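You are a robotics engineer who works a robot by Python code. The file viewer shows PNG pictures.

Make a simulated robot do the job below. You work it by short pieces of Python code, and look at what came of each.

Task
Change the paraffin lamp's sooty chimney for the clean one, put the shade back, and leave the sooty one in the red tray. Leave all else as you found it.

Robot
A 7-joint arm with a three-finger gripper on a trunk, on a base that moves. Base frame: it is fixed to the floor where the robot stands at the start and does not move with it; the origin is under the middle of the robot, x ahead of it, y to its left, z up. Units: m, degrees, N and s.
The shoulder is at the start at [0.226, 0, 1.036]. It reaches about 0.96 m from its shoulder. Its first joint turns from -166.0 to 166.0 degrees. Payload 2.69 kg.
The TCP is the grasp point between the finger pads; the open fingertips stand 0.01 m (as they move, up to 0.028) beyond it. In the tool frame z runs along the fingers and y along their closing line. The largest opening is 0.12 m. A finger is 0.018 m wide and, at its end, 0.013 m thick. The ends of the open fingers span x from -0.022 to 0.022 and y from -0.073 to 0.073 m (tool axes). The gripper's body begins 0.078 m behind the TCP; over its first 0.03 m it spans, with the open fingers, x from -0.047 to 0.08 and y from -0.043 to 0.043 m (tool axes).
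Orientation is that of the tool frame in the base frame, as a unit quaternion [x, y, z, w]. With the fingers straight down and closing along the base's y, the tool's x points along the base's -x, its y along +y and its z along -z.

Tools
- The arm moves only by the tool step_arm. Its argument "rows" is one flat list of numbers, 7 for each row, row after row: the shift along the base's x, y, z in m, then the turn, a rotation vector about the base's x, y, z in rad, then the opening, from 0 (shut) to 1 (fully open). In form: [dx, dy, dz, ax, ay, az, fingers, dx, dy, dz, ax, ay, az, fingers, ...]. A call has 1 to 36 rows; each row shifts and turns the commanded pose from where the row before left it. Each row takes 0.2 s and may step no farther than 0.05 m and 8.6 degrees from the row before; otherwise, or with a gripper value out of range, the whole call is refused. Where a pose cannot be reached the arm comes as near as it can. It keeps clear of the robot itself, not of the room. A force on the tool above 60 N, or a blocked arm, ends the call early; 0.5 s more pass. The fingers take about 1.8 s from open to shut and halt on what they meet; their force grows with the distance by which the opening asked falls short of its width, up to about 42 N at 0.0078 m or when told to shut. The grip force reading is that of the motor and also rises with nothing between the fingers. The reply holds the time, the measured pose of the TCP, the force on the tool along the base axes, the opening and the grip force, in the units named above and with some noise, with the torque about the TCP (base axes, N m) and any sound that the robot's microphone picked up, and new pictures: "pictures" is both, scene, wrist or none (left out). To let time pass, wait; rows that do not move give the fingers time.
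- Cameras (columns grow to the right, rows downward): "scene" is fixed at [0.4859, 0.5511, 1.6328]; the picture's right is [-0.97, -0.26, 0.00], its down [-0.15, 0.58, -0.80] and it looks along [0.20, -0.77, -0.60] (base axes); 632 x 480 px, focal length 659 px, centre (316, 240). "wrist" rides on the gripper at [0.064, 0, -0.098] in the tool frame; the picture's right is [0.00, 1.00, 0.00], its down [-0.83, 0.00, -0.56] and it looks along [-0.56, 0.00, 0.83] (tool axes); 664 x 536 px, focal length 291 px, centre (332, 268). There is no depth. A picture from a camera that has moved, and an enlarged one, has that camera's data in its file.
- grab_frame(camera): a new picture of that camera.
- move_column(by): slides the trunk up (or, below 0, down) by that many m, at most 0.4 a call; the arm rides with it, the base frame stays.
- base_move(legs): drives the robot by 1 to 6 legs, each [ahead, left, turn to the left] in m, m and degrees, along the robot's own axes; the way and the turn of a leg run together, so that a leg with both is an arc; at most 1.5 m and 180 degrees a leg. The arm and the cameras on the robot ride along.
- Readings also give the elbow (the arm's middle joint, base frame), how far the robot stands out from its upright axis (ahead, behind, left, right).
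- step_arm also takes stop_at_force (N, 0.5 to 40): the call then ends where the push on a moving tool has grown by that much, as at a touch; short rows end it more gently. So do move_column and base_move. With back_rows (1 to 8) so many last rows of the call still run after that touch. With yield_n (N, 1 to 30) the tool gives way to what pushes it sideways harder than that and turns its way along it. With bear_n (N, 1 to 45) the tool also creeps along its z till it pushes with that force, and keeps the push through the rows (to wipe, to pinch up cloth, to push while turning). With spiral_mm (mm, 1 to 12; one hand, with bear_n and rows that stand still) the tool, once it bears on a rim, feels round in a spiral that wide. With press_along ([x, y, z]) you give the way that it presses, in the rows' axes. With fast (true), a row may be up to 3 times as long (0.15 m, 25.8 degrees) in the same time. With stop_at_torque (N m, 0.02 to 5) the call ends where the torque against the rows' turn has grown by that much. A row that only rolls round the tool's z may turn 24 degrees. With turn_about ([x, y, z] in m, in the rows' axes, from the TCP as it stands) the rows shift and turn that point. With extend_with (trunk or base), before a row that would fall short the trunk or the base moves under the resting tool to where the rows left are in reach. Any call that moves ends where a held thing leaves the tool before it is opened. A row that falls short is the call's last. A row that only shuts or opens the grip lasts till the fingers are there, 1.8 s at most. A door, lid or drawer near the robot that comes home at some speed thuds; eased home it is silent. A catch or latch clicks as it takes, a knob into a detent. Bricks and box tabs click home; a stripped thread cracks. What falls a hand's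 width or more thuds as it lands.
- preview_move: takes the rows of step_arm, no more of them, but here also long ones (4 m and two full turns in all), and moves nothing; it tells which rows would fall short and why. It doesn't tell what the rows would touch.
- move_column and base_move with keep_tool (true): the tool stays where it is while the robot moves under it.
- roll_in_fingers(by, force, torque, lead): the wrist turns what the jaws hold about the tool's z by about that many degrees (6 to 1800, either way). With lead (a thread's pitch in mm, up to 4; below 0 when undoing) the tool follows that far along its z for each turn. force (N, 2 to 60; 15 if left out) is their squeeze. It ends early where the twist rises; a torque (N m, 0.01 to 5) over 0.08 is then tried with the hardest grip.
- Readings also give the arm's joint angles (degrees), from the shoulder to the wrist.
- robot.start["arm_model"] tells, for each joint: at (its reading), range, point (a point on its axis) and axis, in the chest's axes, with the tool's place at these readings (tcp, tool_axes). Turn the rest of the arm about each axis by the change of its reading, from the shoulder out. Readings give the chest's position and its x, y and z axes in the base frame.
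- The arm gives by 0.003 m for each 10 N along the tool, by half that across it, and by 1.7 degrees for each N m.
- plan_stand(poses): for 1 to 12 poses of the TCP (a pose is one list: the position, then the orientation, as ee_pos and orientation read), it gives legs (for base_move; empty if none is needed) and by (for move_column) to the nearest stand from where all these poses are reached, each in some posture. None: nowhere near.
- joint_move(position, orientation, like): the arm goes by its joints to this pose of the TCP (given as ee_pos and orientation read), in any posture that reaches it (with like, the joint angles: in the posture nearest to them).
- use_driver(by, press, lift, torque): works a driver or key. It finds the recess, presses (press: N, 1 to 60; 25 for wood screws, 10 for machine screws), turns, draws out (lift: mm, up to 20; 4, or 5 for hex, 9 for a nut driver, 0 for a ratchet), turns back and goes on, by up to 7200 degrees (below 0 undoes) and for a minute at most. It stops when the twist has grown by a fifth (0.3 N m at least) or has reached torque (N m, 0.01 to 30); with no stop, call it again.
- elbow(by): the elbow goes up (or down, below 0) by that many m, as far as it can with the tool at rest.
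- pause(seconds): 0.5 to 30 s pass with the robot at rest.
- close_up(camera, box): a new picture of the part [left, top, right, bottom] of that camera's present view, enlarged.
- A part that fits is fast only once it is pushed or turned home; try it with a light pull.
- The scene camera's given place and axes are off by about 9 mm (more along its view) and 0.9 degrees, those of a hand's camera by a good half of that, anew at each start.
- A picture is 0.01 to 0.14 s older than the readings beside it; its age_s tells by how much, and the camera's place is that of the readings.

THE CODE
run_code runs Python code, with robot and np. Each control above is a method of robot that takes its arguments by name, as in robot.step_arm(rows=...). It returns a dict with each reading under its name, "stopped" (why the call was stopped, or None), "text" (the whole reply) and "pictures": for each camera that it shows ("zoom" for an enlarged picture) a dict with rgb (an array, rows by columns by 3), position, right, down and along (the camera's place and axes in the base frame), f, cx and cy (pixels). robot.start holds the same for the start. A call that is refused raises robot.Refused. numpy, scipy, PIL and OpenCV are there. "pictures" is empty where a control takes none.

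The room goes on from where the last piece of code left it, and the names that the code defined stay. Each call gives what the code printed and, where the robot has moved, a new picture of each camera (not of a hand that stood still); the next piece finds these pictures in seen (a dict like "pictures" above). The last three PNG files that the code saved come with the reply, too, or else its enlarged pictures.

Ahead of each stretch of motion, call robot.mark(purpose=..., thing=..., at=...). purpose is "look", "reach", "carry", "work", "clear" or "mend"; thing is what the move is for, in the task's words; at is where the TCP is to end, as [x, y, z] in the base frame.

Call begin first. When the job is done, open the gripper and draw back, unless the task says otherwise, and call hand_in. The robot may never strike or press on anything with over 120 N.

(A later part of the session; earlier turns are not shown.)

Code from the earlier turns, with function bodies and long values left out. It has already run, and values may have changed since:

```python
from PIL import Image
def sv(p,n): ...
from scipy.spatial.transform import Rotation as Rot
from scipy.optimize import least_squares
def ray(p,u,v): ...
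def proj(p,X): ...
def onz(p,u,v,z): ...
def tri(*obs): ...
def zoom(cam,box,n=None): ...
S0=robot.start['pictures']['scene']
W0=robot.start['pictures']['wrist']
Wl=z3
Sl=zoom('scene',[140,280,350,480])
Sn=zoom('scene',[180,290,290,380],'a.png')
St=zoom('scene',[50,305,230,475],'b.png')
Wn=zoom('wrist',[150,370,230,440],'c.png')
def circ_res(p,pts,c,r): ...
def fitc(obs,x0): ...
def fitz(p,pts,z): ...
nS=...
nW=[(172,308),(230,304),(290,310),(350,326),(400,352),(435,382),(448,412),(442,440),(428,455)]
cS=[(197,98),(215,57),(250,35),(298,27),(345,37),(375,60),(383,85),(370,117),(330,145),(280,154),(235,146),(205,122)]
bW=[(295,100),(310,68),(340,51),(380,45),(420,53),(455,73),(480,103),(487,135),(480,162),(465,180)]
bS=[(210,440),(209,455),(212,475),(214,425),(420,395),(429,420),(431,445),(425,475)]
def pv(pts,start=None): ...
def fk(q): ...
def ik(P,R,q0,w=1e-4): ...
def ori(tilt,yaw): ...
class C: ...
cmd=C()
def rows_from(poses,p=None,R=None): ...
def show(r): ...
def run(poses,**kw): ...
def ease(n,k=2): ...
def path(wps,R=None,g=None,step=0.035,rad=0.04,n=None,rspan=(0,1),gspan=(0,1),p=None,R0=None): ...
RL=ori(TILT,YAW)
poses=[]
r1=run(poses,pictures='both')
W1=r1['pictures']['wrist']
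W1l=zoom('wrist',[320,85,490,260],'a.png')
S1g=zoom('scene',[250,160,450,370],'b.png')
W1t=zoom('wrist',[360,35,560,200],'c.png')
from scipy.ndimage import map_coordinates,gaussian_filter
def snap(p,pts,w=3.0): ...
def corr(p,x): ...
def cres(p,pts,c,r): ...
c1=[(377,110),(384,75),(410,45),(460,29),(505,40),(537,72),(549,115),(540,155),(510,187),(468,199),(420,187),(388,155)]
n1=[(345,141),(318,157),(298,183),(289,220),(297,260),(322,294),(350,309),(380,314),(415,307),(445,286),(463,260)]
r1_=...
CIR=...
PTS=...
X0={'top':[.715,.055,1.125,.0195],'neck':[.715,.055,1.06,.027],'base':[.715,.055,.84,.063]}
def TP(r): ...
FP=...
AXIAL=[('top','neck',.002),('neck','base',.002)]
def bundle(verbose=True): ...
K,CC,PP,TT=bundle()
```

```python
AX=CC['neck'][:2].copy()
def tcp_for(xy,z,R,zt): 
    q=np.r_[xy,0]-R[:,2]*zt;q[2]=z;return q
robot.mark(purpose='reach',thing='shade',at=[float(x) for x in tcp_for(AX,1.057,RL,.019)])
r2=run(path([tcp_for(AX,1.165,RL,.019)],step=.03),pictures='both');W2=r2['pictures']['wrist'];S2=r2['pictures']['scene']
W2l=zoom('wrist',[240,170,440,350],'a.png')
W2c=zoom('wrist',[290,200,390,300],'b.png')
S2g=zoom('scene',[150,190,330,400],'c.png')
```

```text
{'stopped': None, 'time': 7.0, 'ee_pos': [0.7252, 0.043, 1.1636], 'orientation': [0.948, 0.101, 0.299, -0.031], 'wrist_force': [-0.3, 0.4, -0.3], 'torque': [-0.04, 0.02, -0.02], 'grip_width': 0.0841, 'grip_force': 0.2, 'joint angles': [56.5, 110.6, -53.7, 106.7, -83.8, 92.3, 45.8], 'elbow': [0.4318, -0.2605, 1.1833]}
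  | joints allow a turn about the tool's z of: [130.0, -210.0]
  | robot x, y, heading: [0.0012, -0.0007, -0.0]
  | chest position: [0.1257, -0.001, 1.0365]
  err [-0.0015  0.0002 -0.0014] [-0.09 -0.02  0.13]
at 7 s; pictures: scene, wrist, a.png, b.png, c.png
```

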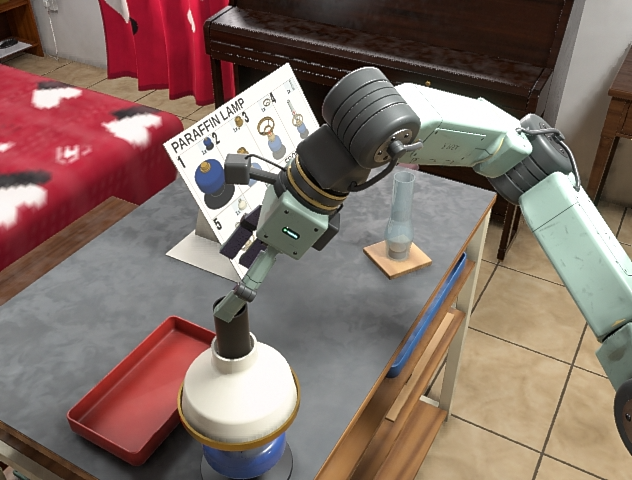

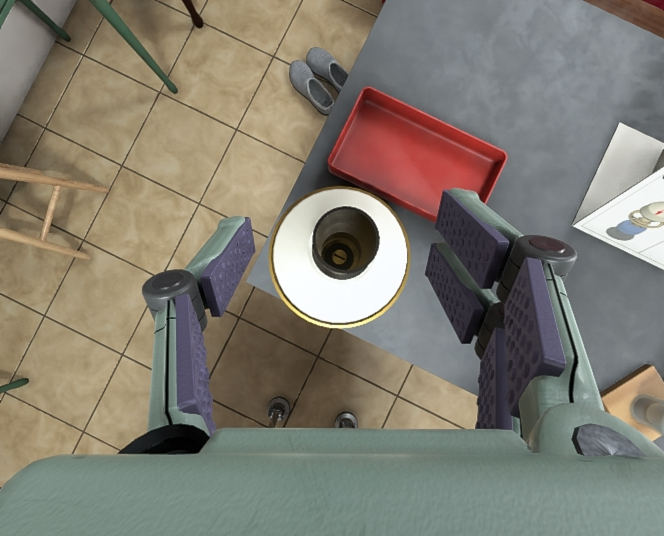

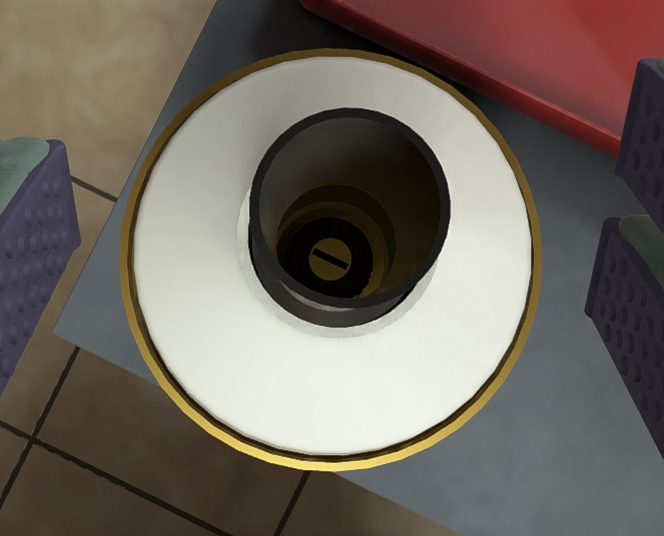

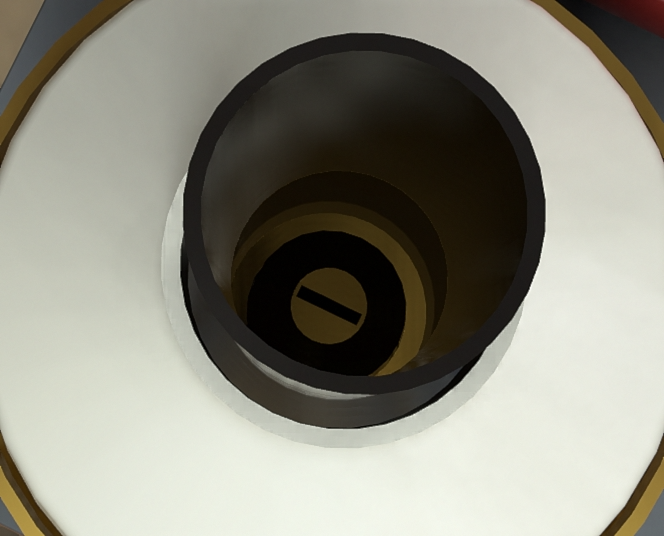

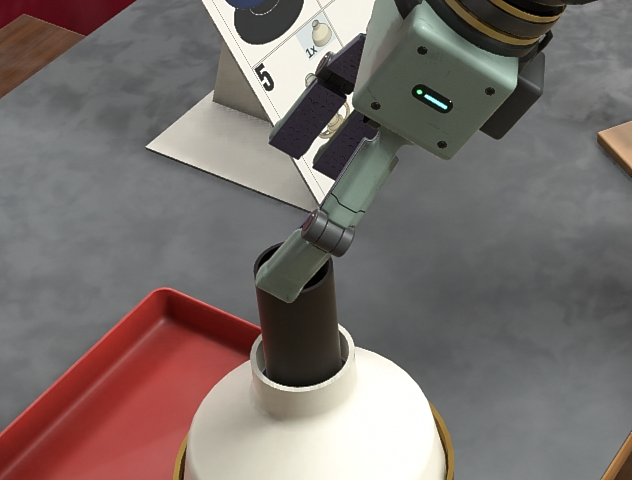

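```python
def ring(cx,cy,r,a0=0,a1=360,n=24,ry=None):
    a=np.radians(np.linspace(a0,a1,n,endpoint=(a1-a0)<360));return np.c_[cx+r*np.cos(a),cy+(ry or r)*np.sin(a)]
CIR['top'].append(('w',W2c,snap(W2c,ring(364.5,213.5,181),5)))
CIR['neck'].append(('w',W2c,snap(W2c,[(180,184),(165,225),(161,270),(172,330),(200,382),(245,423),(295,443),(345,448),(400,439),(450,413),(490,375),(515,332)],4)))
CIR['ring']=[('w',W1l,snap(W1l,r1_[:3]+r1_[-2:])),('w',W2l,snap(W2l,ring(330.5,259.5,211),3))]
X0['ring']=[.737,.045,.96,.078];AXIAL.append(('ring','base',.001))
PTS['trayA']=[('s',St,304,420),('w',W1t,48,272),('w',W2,328,164)]
PTS['trayB'].append(('w',W2,366,88));PTS['trayC'].append(('w',W2,507,155))
PTS['cardA'].append(('w',W2,620,122));PTS['cardB'].append(('w',W2,573,225));PTS['tcorner'].append(('w',W2,246,281))
FP+=[('s',S2g,r2,269,143,.022,1,'a'),('s',S2g,r2,297,160,.004,1,'a'),('s',S2g,r2,313,167,-.004,1,'a')]
K,CC,PP,TT=bundle()
from PIL import ImageDraw
def draw(p,circs,n,pts=()):
    im=Image.fromarray(np.asarray(p['rgb']).astype('uint8')).resize((p['rgb'].shape[1]*2,p['rgb'].shape[0]*2),Image.BICUBIC);d=ImageDraw.Draw(im)
    cols=['lime','cyan','yellow','magenta','red','orange','blue']
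    for i,c in enumerate(circs):
        a=np.linspace(0,2*np.pi,90);U=proj(p,np.c_[c[0]+c[3]*np.cos(a),c[1]+c[3]*np.sin(a),np.full(90,c[2])])*2
        d.line([tuple(u) for u in U],fill=cols[i%7],width=1)
    for X in pts:
        u=proj(p,X)[0]*2;d.ellipse([u[0]-3,u[1]-3,u[0]+3,u[1]+3],outline='red')
    im.save(n)
nk=CC['neck']
cs=[[nk[0],nk[1],nk[2]-h,nk[3]] for h in (0,.015,.02,.025)]
draw(corr(Sl,K['s']),cs+[CC['ring'],CC['base']],'a.png');draw(corr(Wn,K['w']),cs,'b.png')
Sc2=zoom('scene',[345,160,455,285],'c.png')
```

```text
w [-0.0049  0.003   0.0011] [ 0.54 -0.15  0.51]
s [-0.0066  0.0026 -0.0056] [-0.08 -0.7  -0.39]
top [0.7393 0.0429 1.1075 0.02  ]
neck [0.7396 0.0428 1.0454 0.0275]
base [0.74   0.0429 0.7977 0.067 ]
ring [0.7399 0.0425 0.9556 0.0789]
trayA [0.8881 0.0882 0.8294]
trayB [1.021  0.0559 0.8252]
trayC [ 0.9614 -0.1824  0.8274]
cardA [ 1.0765 -0.3807  0.7897]
cardB [ 0.887  -0.3356  0.7877]
tcorner [0.6787 0.1872 0.7785]
a 0.0223
o 0.0099
{'prior': 1.4, 'top0': 0.4, 'top1': 0.3, 'top2': 0.3, 'neck0': 0.3, 'neck1': 0.3, 'neck2': 0.4, 'neck3': 0.9, 'base0': 0.6, 'base1': 1.1, 'base2': 0.5, 'ring0': 0.4, 'ring1': 0.3, 'trayA': 0.7, 'trayB': 1.4, 'trayC': 1.0, 'cardA': 0.4, 'cardB': 0.4, 'tcorner': 1.5, 'fing': 1.8, 'ax': 0.4}
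at 7 s; pictures: a.png, b.png, c.png
```

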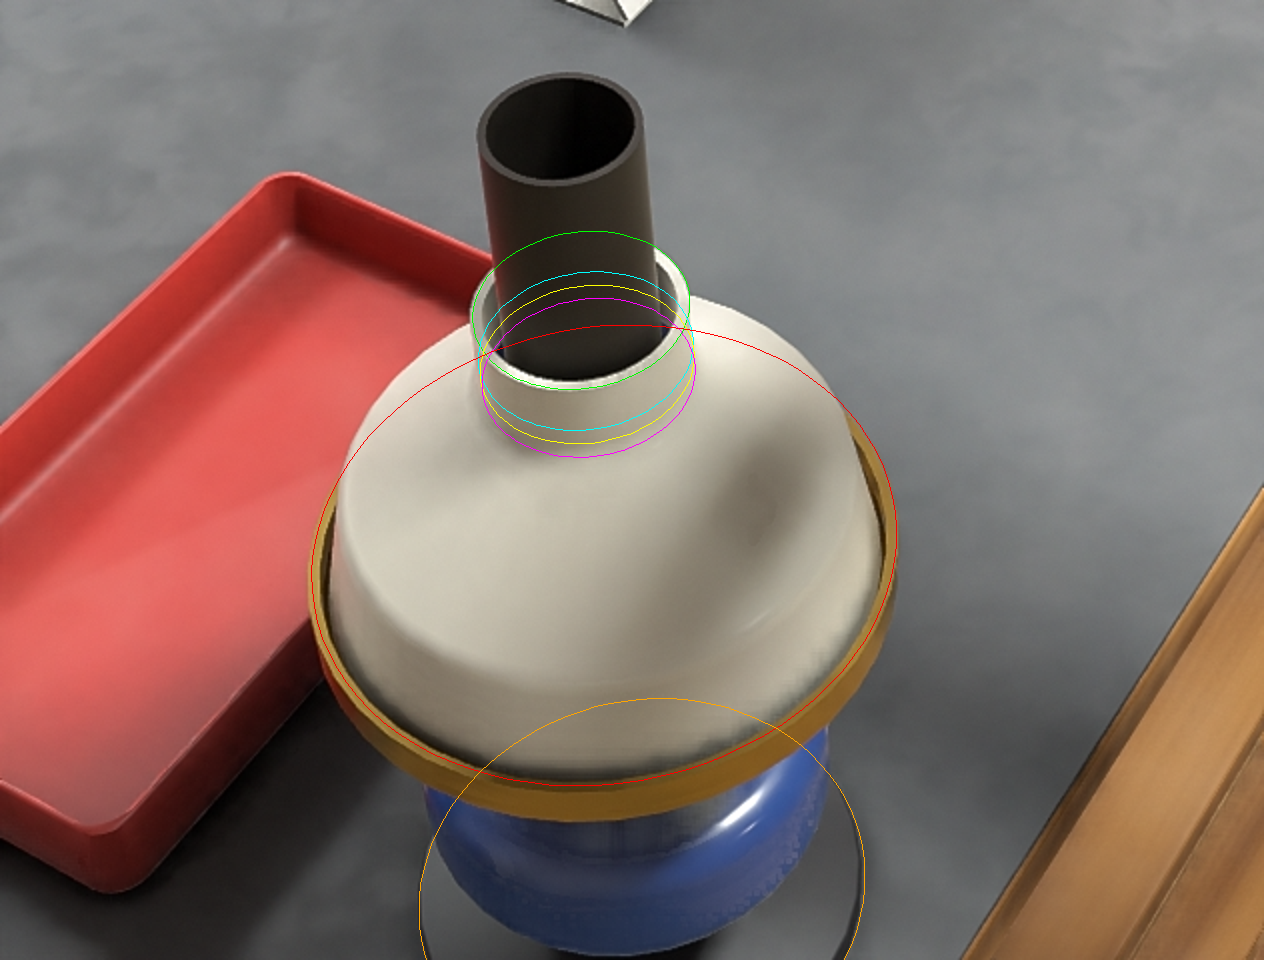

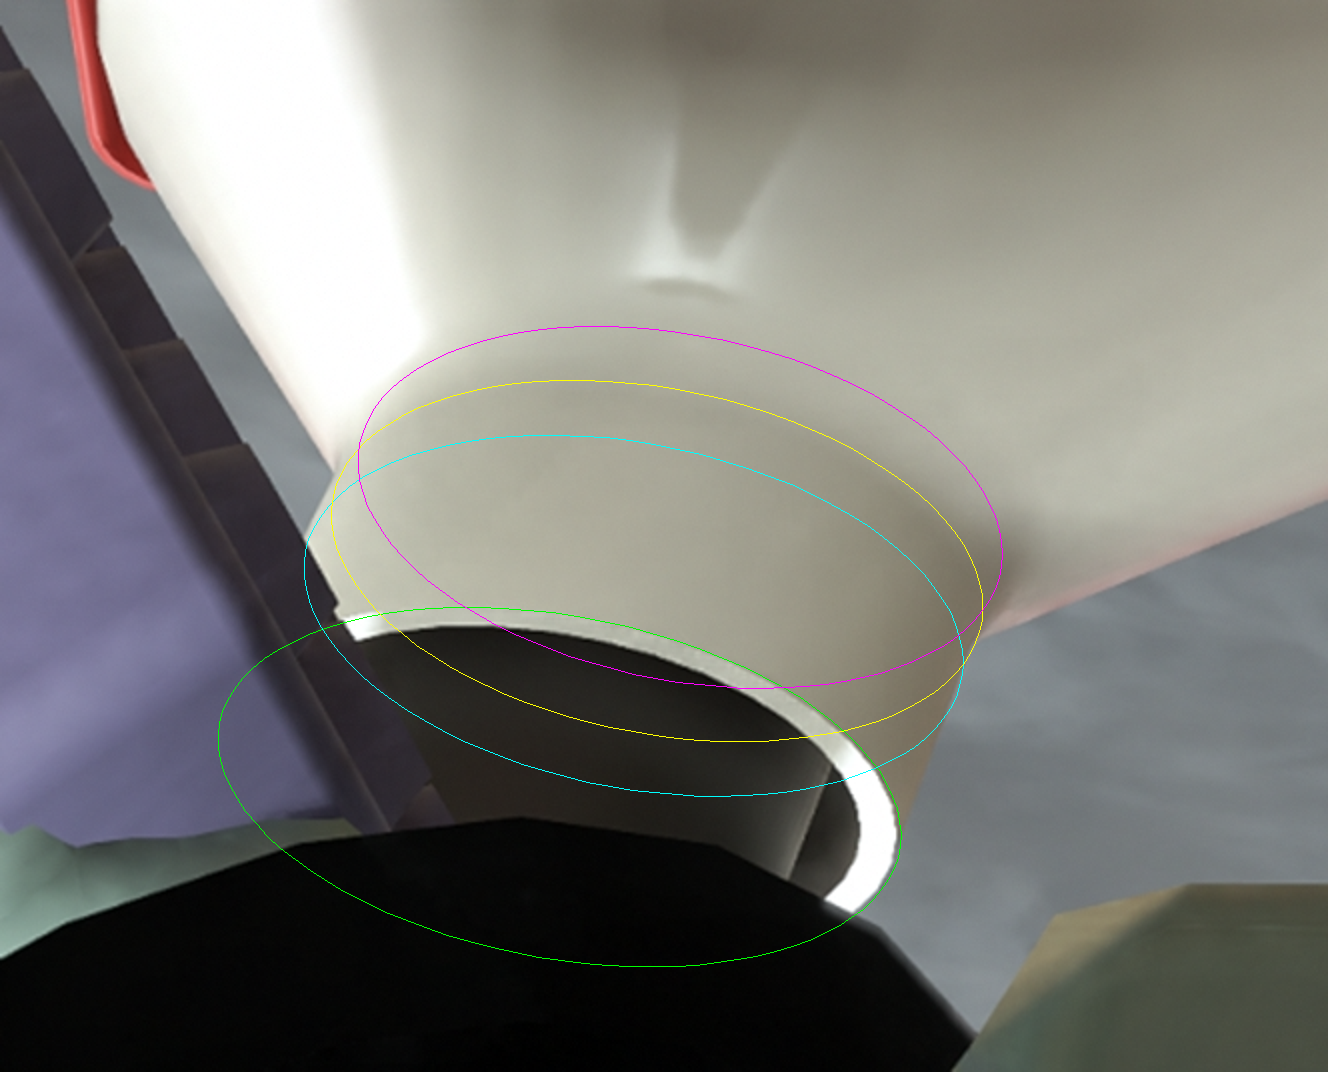

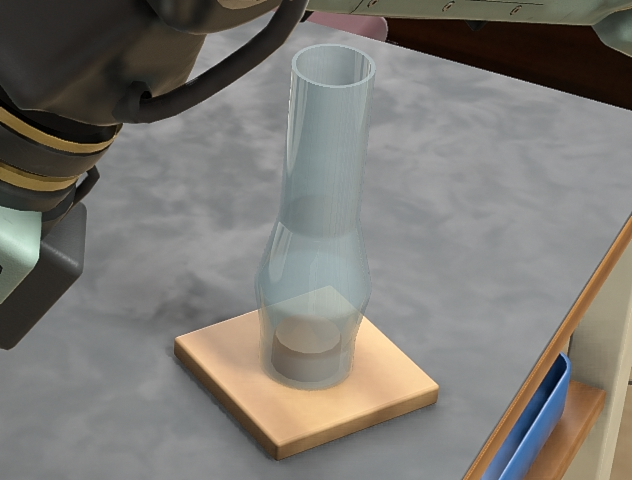

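```python
cmd.p=cmd.p+np.array([-.0014,.0005,-.0016])
AX=np.array([0.7396,0.0429])
G1=tcp_for(AX,1.0595,RL,.017);print(G1)
robot.mark(purpose='reach',thing='shade',at=[float(x) for x in G1])
r3=run(path([G1],g=0.068/.12,step=.018),pictures='both');W3=r3['pictures']['wrist'];S3=r3['pictures']['scene']
W3l=zoom('wrist',[205,135,485,365],'a.png')
S3g=zoom('scene',[175,285,295,395],'c.png')
```

```text
[0.7301 0.0409 1.0595]
{'stopped': None, 'time': 9.2, 'ee_pos': [0.73, 0.0419, 1.0586], 'orientation': [0.948, 0.102, 0.299, -0.03], 'wrist_force': [-0.4, 0.1, 1.3], 'torque': [0.02, 0.0, 0.0], 'grip_width': 0.067, 'grip_force': 0.1, 'joint angles': [59.5, 103.0, -62.6, 118.2, -92.4, 84.9, 50.5], 'elbow': [0.4287, -0.2806, 1.1336]}
  | joints allow a turn about the tool's z of: [120.0, -220.0]
  | robot x, y, heading: [0.0012, -0.0007, -0.0]
  | chest position: [0.1258, -0.001, 1.0365]
  err [-0.0001  0.001  -0.0009] [-0.23 -0.04  0.21]
at 9 s; pictures: scene, wrist, a.png, c.png
```

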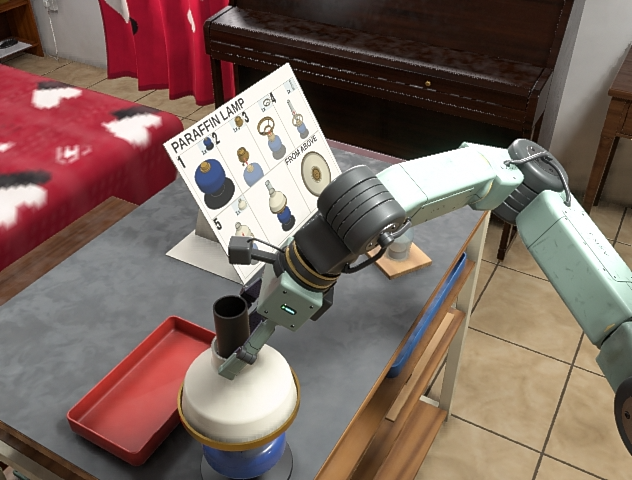

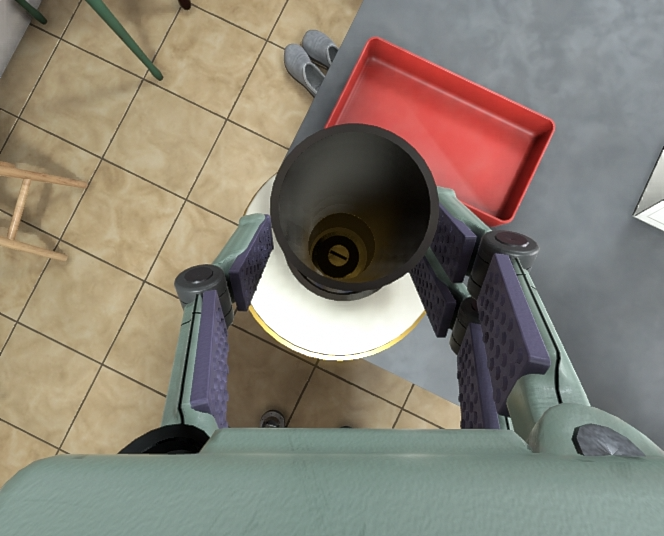

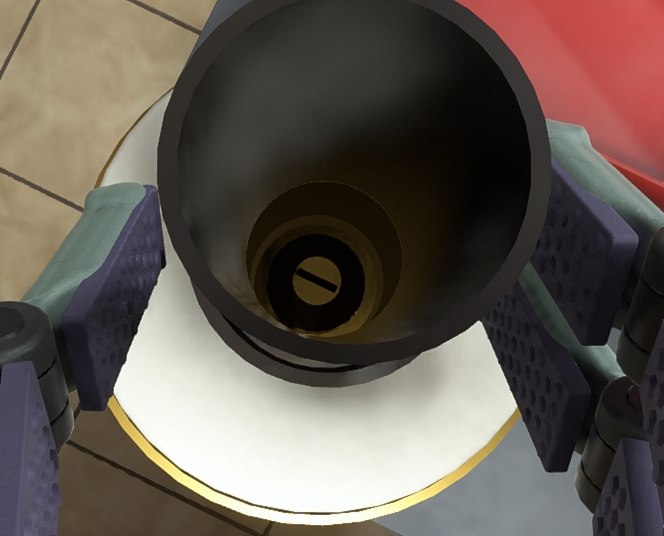

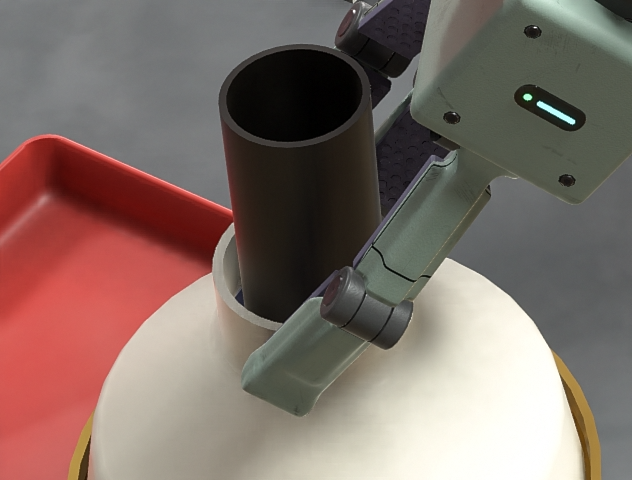

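```python
CIR['top'].append(('w',W3,snap(W3,ring(354.5,208,84.5,-160,-20,12),2)))
CIR['top'].append(('w',W3l,snap(W3l,[(160,130),(158,165),(162,210),(175,255),(250,335),(300,357),(355,363),(420,353),(460,334),(551,150),(540,95),(515,50),(480,15),(195,50),(172,90)],3)))
CIR['ring'].append(('w',W3l,snap(W3l,[(112,411),(140,451),(190,494),(250,518),(310,525),(380,516),(440,490),(490,450),(512,421),(95,185),(120,140),(155,101)],3)))
PTS['trayB'].append(('w',W3,373,38));PTS['trayC'].append(('w',W3,554,124));PTS['cardB'].append(('w',W3,633,216))
K,CC,PP,TT=bundle()
pp,RR=TP(r3)
for k in('top','neck','ring'): print(k,RR.T@(CC[k][:3]-pp))
nk=CC['neck'];cs=[[nk[0],nk[1],nk[2]-h,nk[3]] for h in (0,.022)]
draw(corr(S3g,K['s']),cs+[CC['top']],'a.png',[pp+RR@[x,-.0335,.0255] for x in(-.009,.009)]+[pp+RR@[x,-.0465,.0255] for x in(-.009,.009)])
draw(corr(W3l,K['w']),cs+[CC['top'],CC['ring']],'b.png',[pp+RR@[x,-.0335,.0255] for x in(-.009,.009)]+[pp+RR@[x,.0335,.0255] for x in(-.022,-.004,.004,.022)])
```

```text
w [-0.0048  0.0032  0.0011] [ 0.58 -0.18  0.46]
s [-0.0064  0.0024 -0.0061] [-0.08 -0.7  -0.38]
top [0.7393 0.0431 1.1077 0.0199]
neck [0.7396 0.0428 1.0455 0.0275]
base [0.74   0.0429 0.7977 0.067 ]
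ring [0.74   0.0427 0.9553 0.079 ]
trayA [0.8881 0.0885 0.8297]
trayB [1.0223 0.0556 0.8246]
trayC [ 0.9608 -0.1821  0.8279]
cardA [ 1.076 -0.379  0.791]
cardB [ 0.8861 -0.3338  0.7895]
tcorner [0.6787 0.1874 0.7784]
a 0.0222
o 0.0098
{'prior': 1.5, 'top0': 0.4, 'top1': 0.4, 'top2': 0.5, 'top3': 0.2, 'top4': 0.6, 'neck0': 0.3, 'neck1': 0.3, 'neck2': 0.4, 'neck3': 1.0, 'base0': 0.6, 'base1': 1.0, 'base2': 0.5, 'ring0': 0.3, 'ring1': 0.4, 'ring2': 0.5, 'trayA': 0.7, 'trayB': 1.4, 'trayC': 1.3, 'cardA': 0.4, 'cardB': 0.5, 'tcorner': 1.7, 'fing': 1.8, 'ax': 0.2}
top [ 0.0358  0.001  -0.0348]
neck [0.0003 0.0011 0.0162]
ring [-0.0511  0.0009  0.0904]
at 9 s; pictures: a.png, b.png
```

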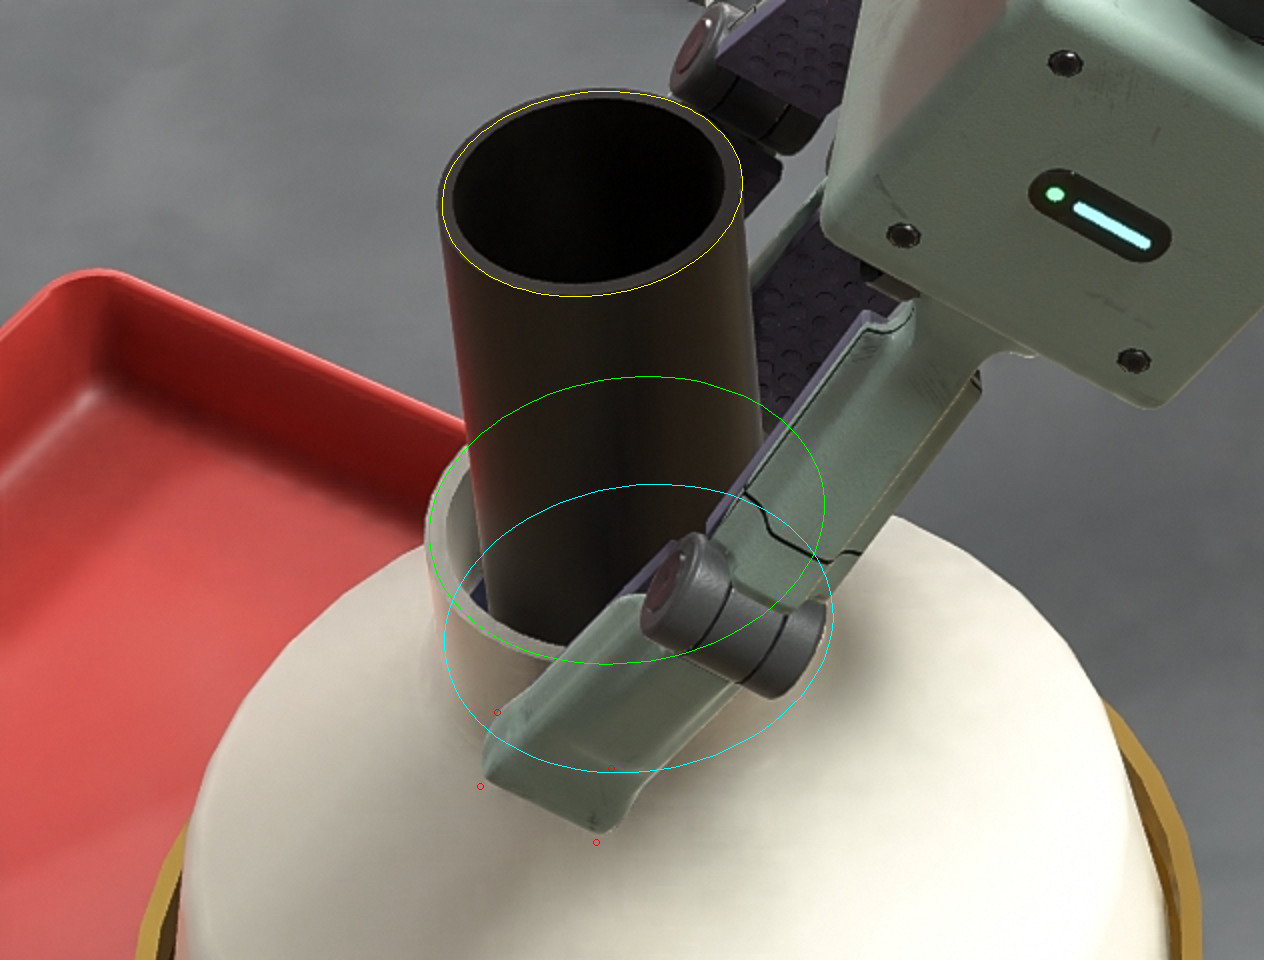

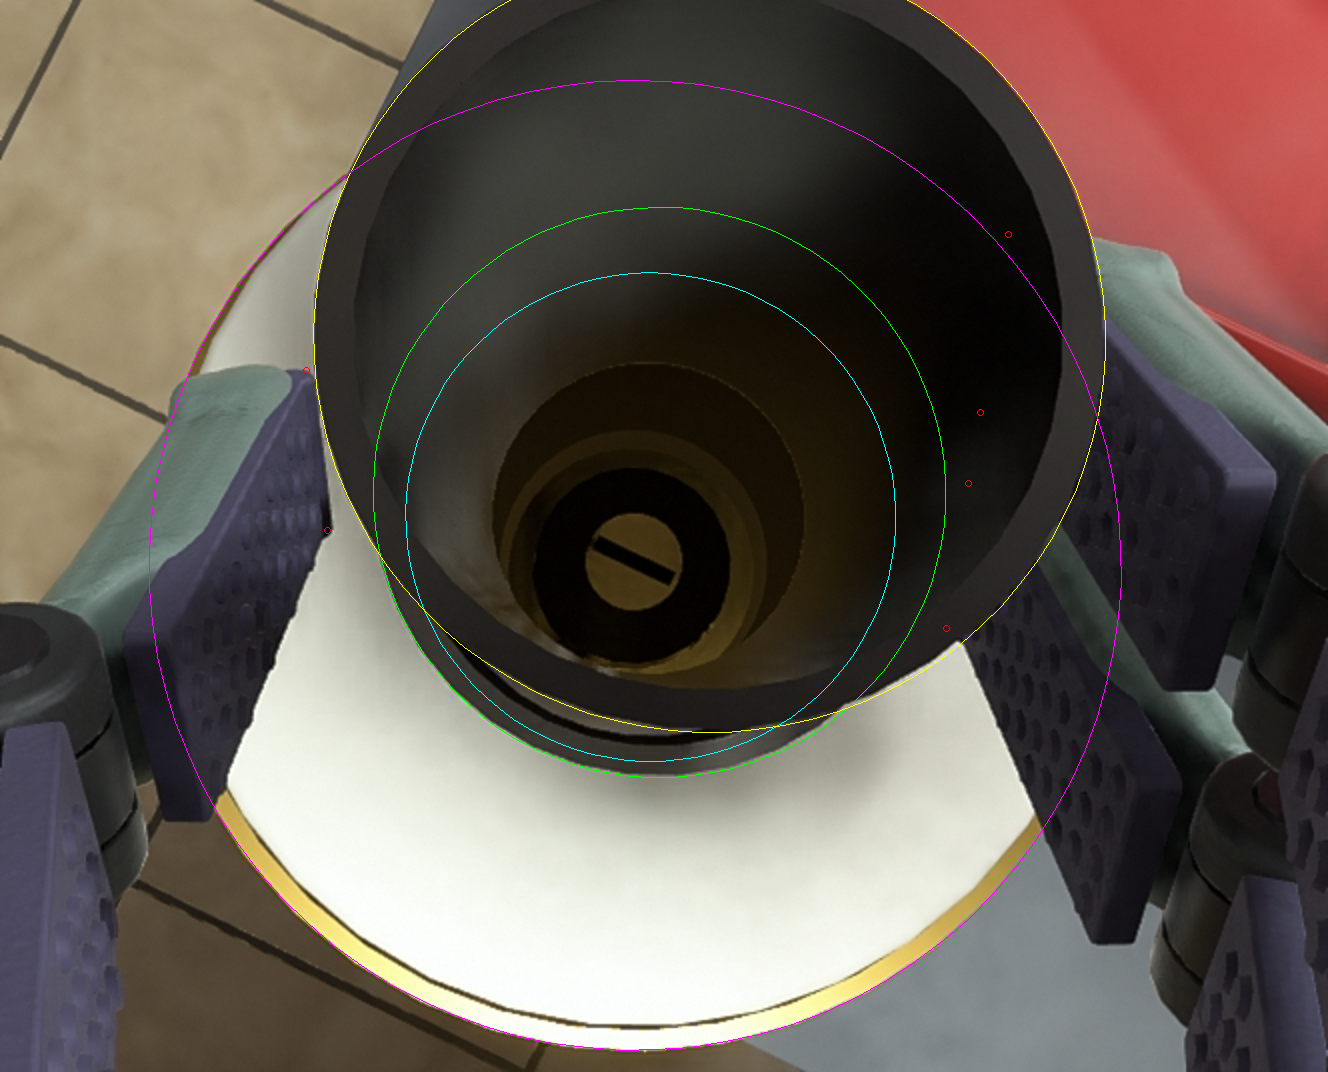

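```python
G1=cmd.p+RL[:,1]*0.001+np.array([0,0,-0.0008])
r4=run([(G1,RL,.060/.12),(G1,RL,.055/.12),(G1,RL,.0495/.12),(G1,RL,.0495/.12),(G1,RL,.0495/.12)],pictures='both')
W4l=zoom('wrist',[205,135,485,365],'a.png')
S4g=zoom('scene',[140,280,350,480],'c.png')
```

```text
{'stopped': None, 'time': 10.7, 'ee_pos': [0.7305, 0.0401, 1.0574], 'orientation': [0.948, 0.102, 0.299, -0.03], 'wrist_force': [-1.0, 1.0, 0.7], 'torque': [-0.02, -0.03, -0.01], 'grip_width': 0.0548, 'grip_force': 23.2, 'joint angles': [59.7, 102.9, -62.6, 118.3, -92.5, 84.9, 50.4], 'elbow': [0.4275, -0.2842, 1.136]}
  | mean force: [0.12, 0.27, 0.09]
  | joints allow a turn about the tool's z of: [120.0, -220.0]
  | robot x, y, heading: [0.0012, -0.0007, -0.0]
  | chest position: [0.1258, -0.001, 1.0365]
  err [ 0.0002  0.0002 -0.0013] [-0.23 -0.04  0.21]
at 11 s; pictures: scene, wrist, a.png, c.png
```

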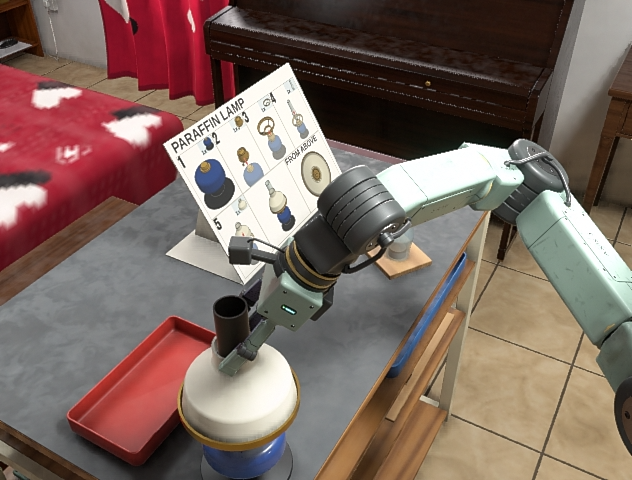

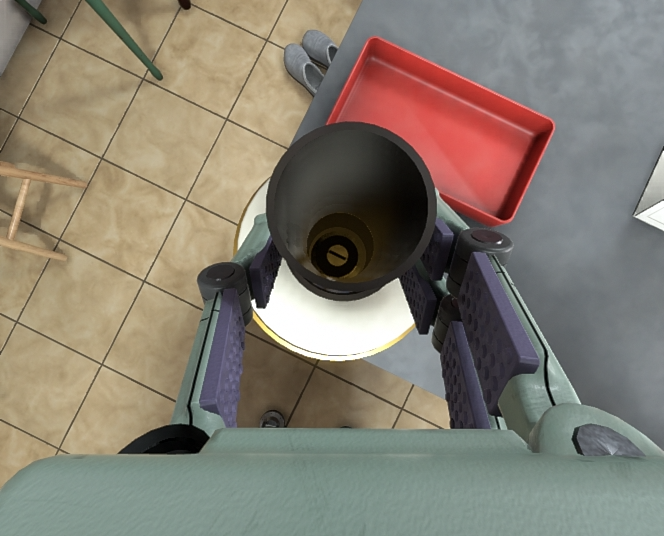

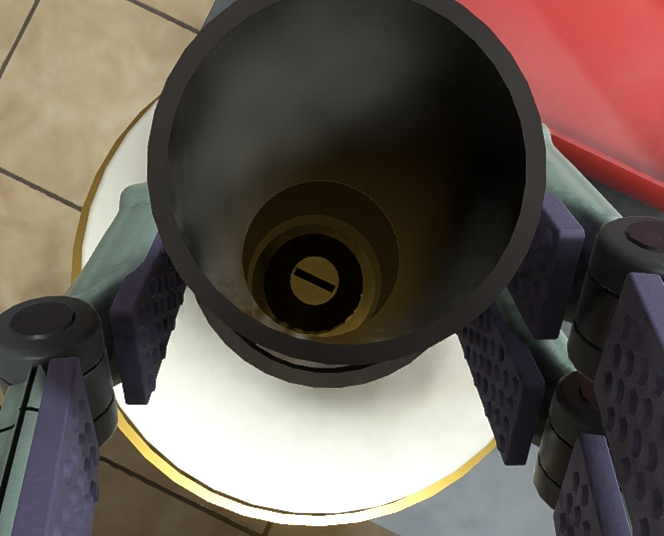

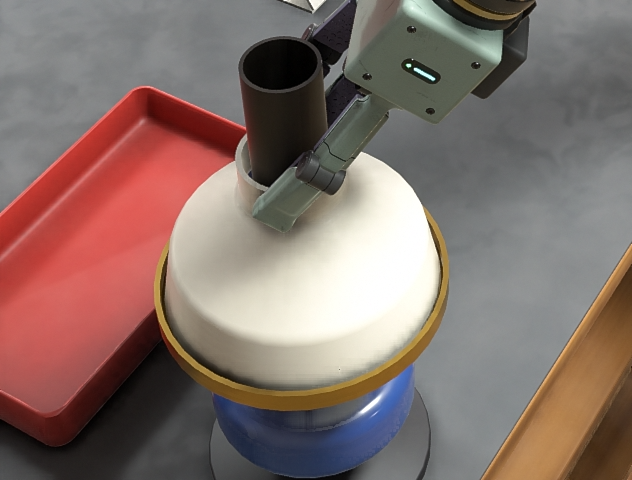

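```python
SH=np.array([0.70,-0.21])
D1=tcp_for(SH,0.925,RL,.017)
up=G1+[0,0,0.187]
print(robot.preview_move(rows=rows_from(path([up,[D1[0],D1[1],up[2]],D1],step=.04)))['text'])
robot.mark(purpose='carry',thing='shade',at=[float(D1[0]),float(D1[1]),0.905])
zs=np.cumsum([.002,.004,.007,.01,.014,.018,.02,.022,.022,.022,.02,.016,.01])
print(zs[-1])
r5=run([(G1+[0,0,z],RL,cmd.g) for z in zs],pictures='both');W5=r5['pictures']['wrist']
W5l=zoom('wrist',[205,135,485,365],'a.png')
S5g=zoom('scene',[110,170,350,480],'c.png')
```

```text
every row is in reach
0.187
{'stopped': None, 'time': 13.8, 'ee_pos': [0.7316, 0.0399, 1.2478], 'orientation': [0.948, 0.102, 0.299, -0.03], 'wrist_force': [-1.2, 0.3, -2.7], 'torque': [0.0, 0.0, -0.03], 'grip_width': 0.0548, 'grip_force': 23.3, 'joint angles': [53.1, 118.4, -50.3, 92.5, -79.5, 97.2, 39.4], 'elbow': [0.4321, -0.2264, 1.2277]}
  | joints allow a turn about the tool's z of: [130.0, -210.0]
  | robot x, y, heading: [0.0012, -0.0007, -0.0]
  | chest position: [0.1259, -0.001, 1.0364]
  err [0.0013 0.     0.0021] [-0.23 -0.04  0.21]
at 14 s; pictures: scene, wrist, a.png, c.png
```

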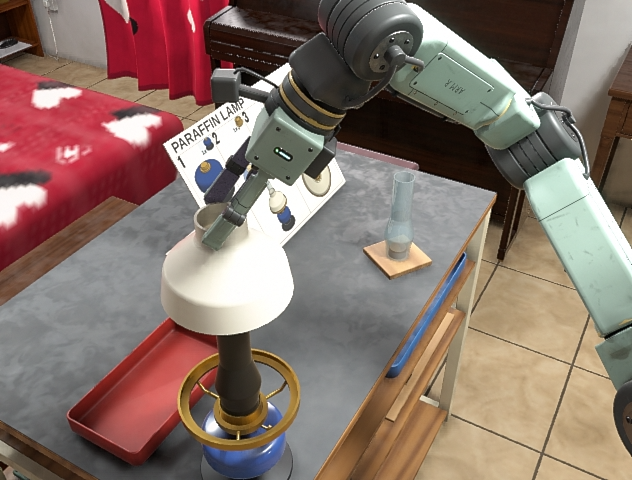

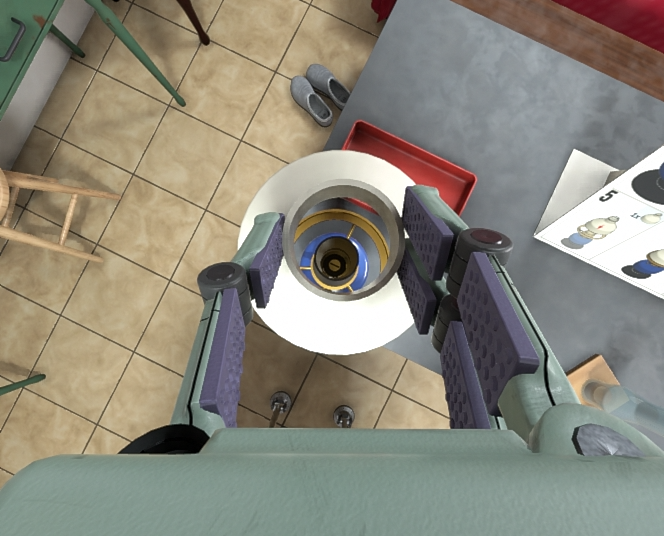

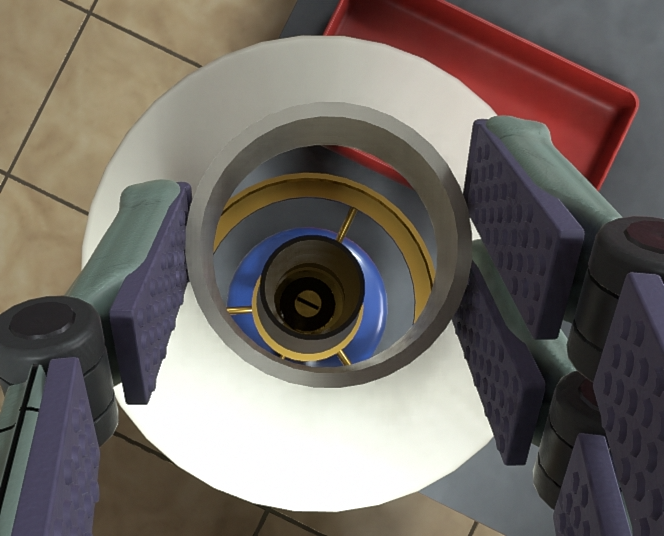

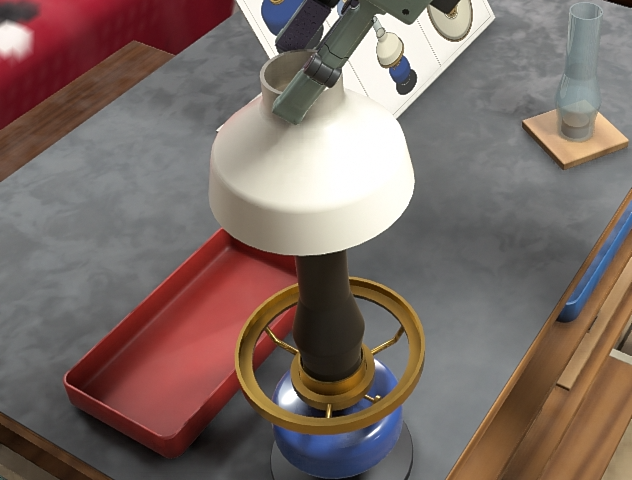

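```python
sb=[(212,205),(224,226),(245,241),(275,252),(310,255),(345,250),(380,233),(402,213),(413,190)]
Ss=corr(S5g,K['s']);sbp=snap(S5g,sb)
for z in (1.125,1.13,1.135,1.14): print(z,fitz(Ss,sbp,z),fitz(corr(W5l,K['w']),snap(W5l,[(83,250),(95,195),(130,128),(190,74),(260,43),(325,36),(390,47),(450,74),(490,108),(120,404),(160,452),(230,496),(320,512),(400,499),(460,467),(488,441)]),z))
print(fitz(corr(W5l,K['w']),snap(W5l,ring(329,245,142.5)),1.2335))
S5b=zoom('scene',[170,340,310,470],'a.png')
```

```text
1.125 (array([0.7465, 0.0299, 0.0771]), np.float64(0.0003)) (array([0.746 , 0.0415, 0.0839]), np.float64(0.0004))
1.13 (array([0.744 , 0.0351, 0.0763]), np.float64(0.0003)) (array([0.7455, 0.0415, 0.0821]), np.float64(0.0004))
1.135 (array([0.7415, 0.0402, 0.0756]), np.float64(0.0003)) (array([0.745 , 0.0416, 0.0804]), np.float64(0.0004))
1.14 (array([0.739 , 0.0454, 0.0748]), np.float64(0.0003)) (array([0.7445, 0.0417, 0.0786]), np.float64(0.0004))
(array([0.741 , 0.042 , 0.0275]), np.float64(0.0002))
at 14 s; pictures: a.png
```

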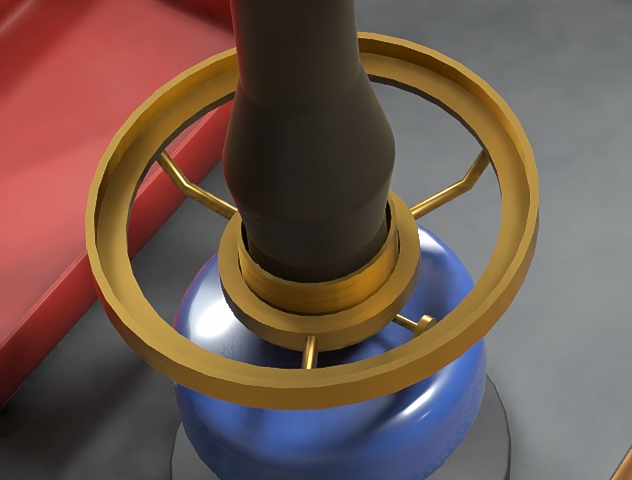

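```python
D1=tcp_for(SH,0.922,RL,.017)
p=cmd.p.copy();m=p+(D1-p)*0.5;m[2]=p[2]
r6=run(path([m,[D1[0],D1[1],1.15],D1],step=.04,rad=.07),pictures='both')
W6=r6['pictures']['wrist']
r7=run([(D1-[0,0,.003*i],RL,cmd.g) for i in range(1,14)],stop_at_force=3.0,pictures='both')
S7=zoom('scene',[230,220,400,370],'a.png')
```

```text
{'stopped': None, 'time': 17.2, 'ee_pos': [0.691, -0.2134, 0.9209], 'orientation': [0.948, 0.102, 0.299, -0.031], 'wrist_force': [0.8, -0.1, -2.1], 'torque': [-0.05, 0.03, -0.02], 'grip_width': 0.0548, 'grip_force': 22.9, 'joint angles': [90.8, 74.7, -67.6, 120.7, -100.8, 82.7, 12.6], 'elbow': [0.2531, -0.352, 0.9536]}
  | joints allow a turn about the tool's z of: [170.0, -180.0]
  | robot x, y, heading: [0.0012, -0.0007, -0.0]
  | chest position: [0.1257, 0.0014, 1.036]
  err [ 0.0005 -0.0014 -0.0011] [-0.13 -0.02  0.24]
{'stopped': "stopped in row 6: the force on the tool changed by as much as was asked; the commanded pose now lies on the row's line, as far along as the tool got", 'time': 18.9, 'ee_pos': [0.6912, -0.2105, 0.909], 'orientation': [0.948, 0.102, 0.299, -0.031], 'wrist_force': [0.2, -0.2, -2.6], 'torque': [0.02, 0.02, 0.02], 'grip_width': 0.0548, 'grip_force': 22.9, 'joint angles': [91.3, 73.6, -69.0, 121.2, -102.2, 82.0, 12.4], 'elbow': [0.2497, -0.3499, 0.9454]}
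  | joints allow a turn about the tool's z of: [170.0, -180.0]
  | robot x, y, heading: [0.0012, -0.0007, -0.0]
  | chest position: [0.1257, 0.0014, 1.0361]
  | stopped in row 6: the force on the tool changed by as much as was asked; the commanded pose now lies on the row's line, as far along as the tool got
  err [0. 0. 0.] [0. 0. 0.]
at 19 s; pictures: scene, wrist, a.png
```

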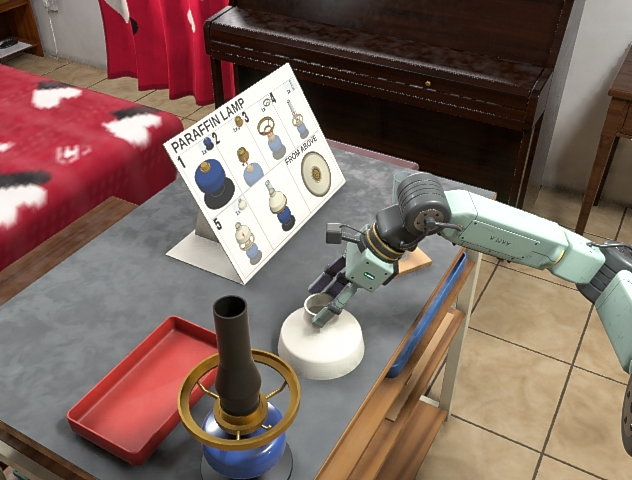

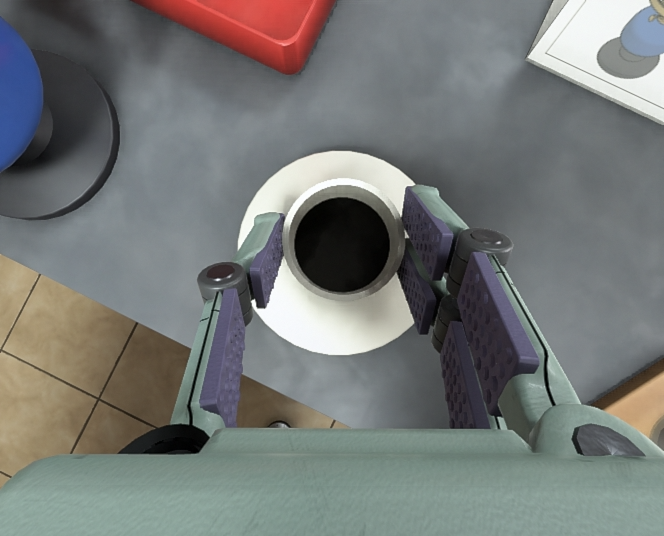

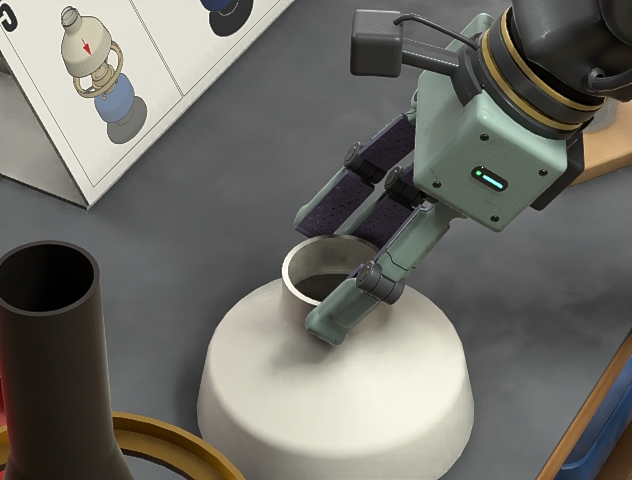

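```python
W7=r7['pictures']['wrist']
rp=robot.pause(seconds=0.6);show(rp)
W7b=zoom('wrist',[0,30,150,230],'a.png');W7c=zoom('wrist',[500,10,600,100],'b.png');Sk=zoom('scene',[215,255,275,300],'c.png')
```

```text
{'stopped': None, 'time': 19.6, 'ee_pos': [0.6913, -0.2105, 0.9091], 'orientation': [0.948, 0.101, 0.299, -0.031], 'wrist_force': [-0.4, 0.0, -2.3], 'torque': [0.0, 0.0, 0.03], 'grip_width': 0.0548, 'grip_force': 23.3, 'joint angles': [91.3, 73.6, -69.0, 121.2, -102.2, 81.9, 12.4], 'elbow': [0.2497, -0.3499, 0.9454]}
  | mean force: [0.23, -0.08, -2.84]
  | robot x, y, heading: [0.0012, -0.0007, -0.0]
  | chest position: [0.1257, 0.0014, 1.0361]
at 20 s; pictures: scene, wrist, a.png, b.png, c.png
```

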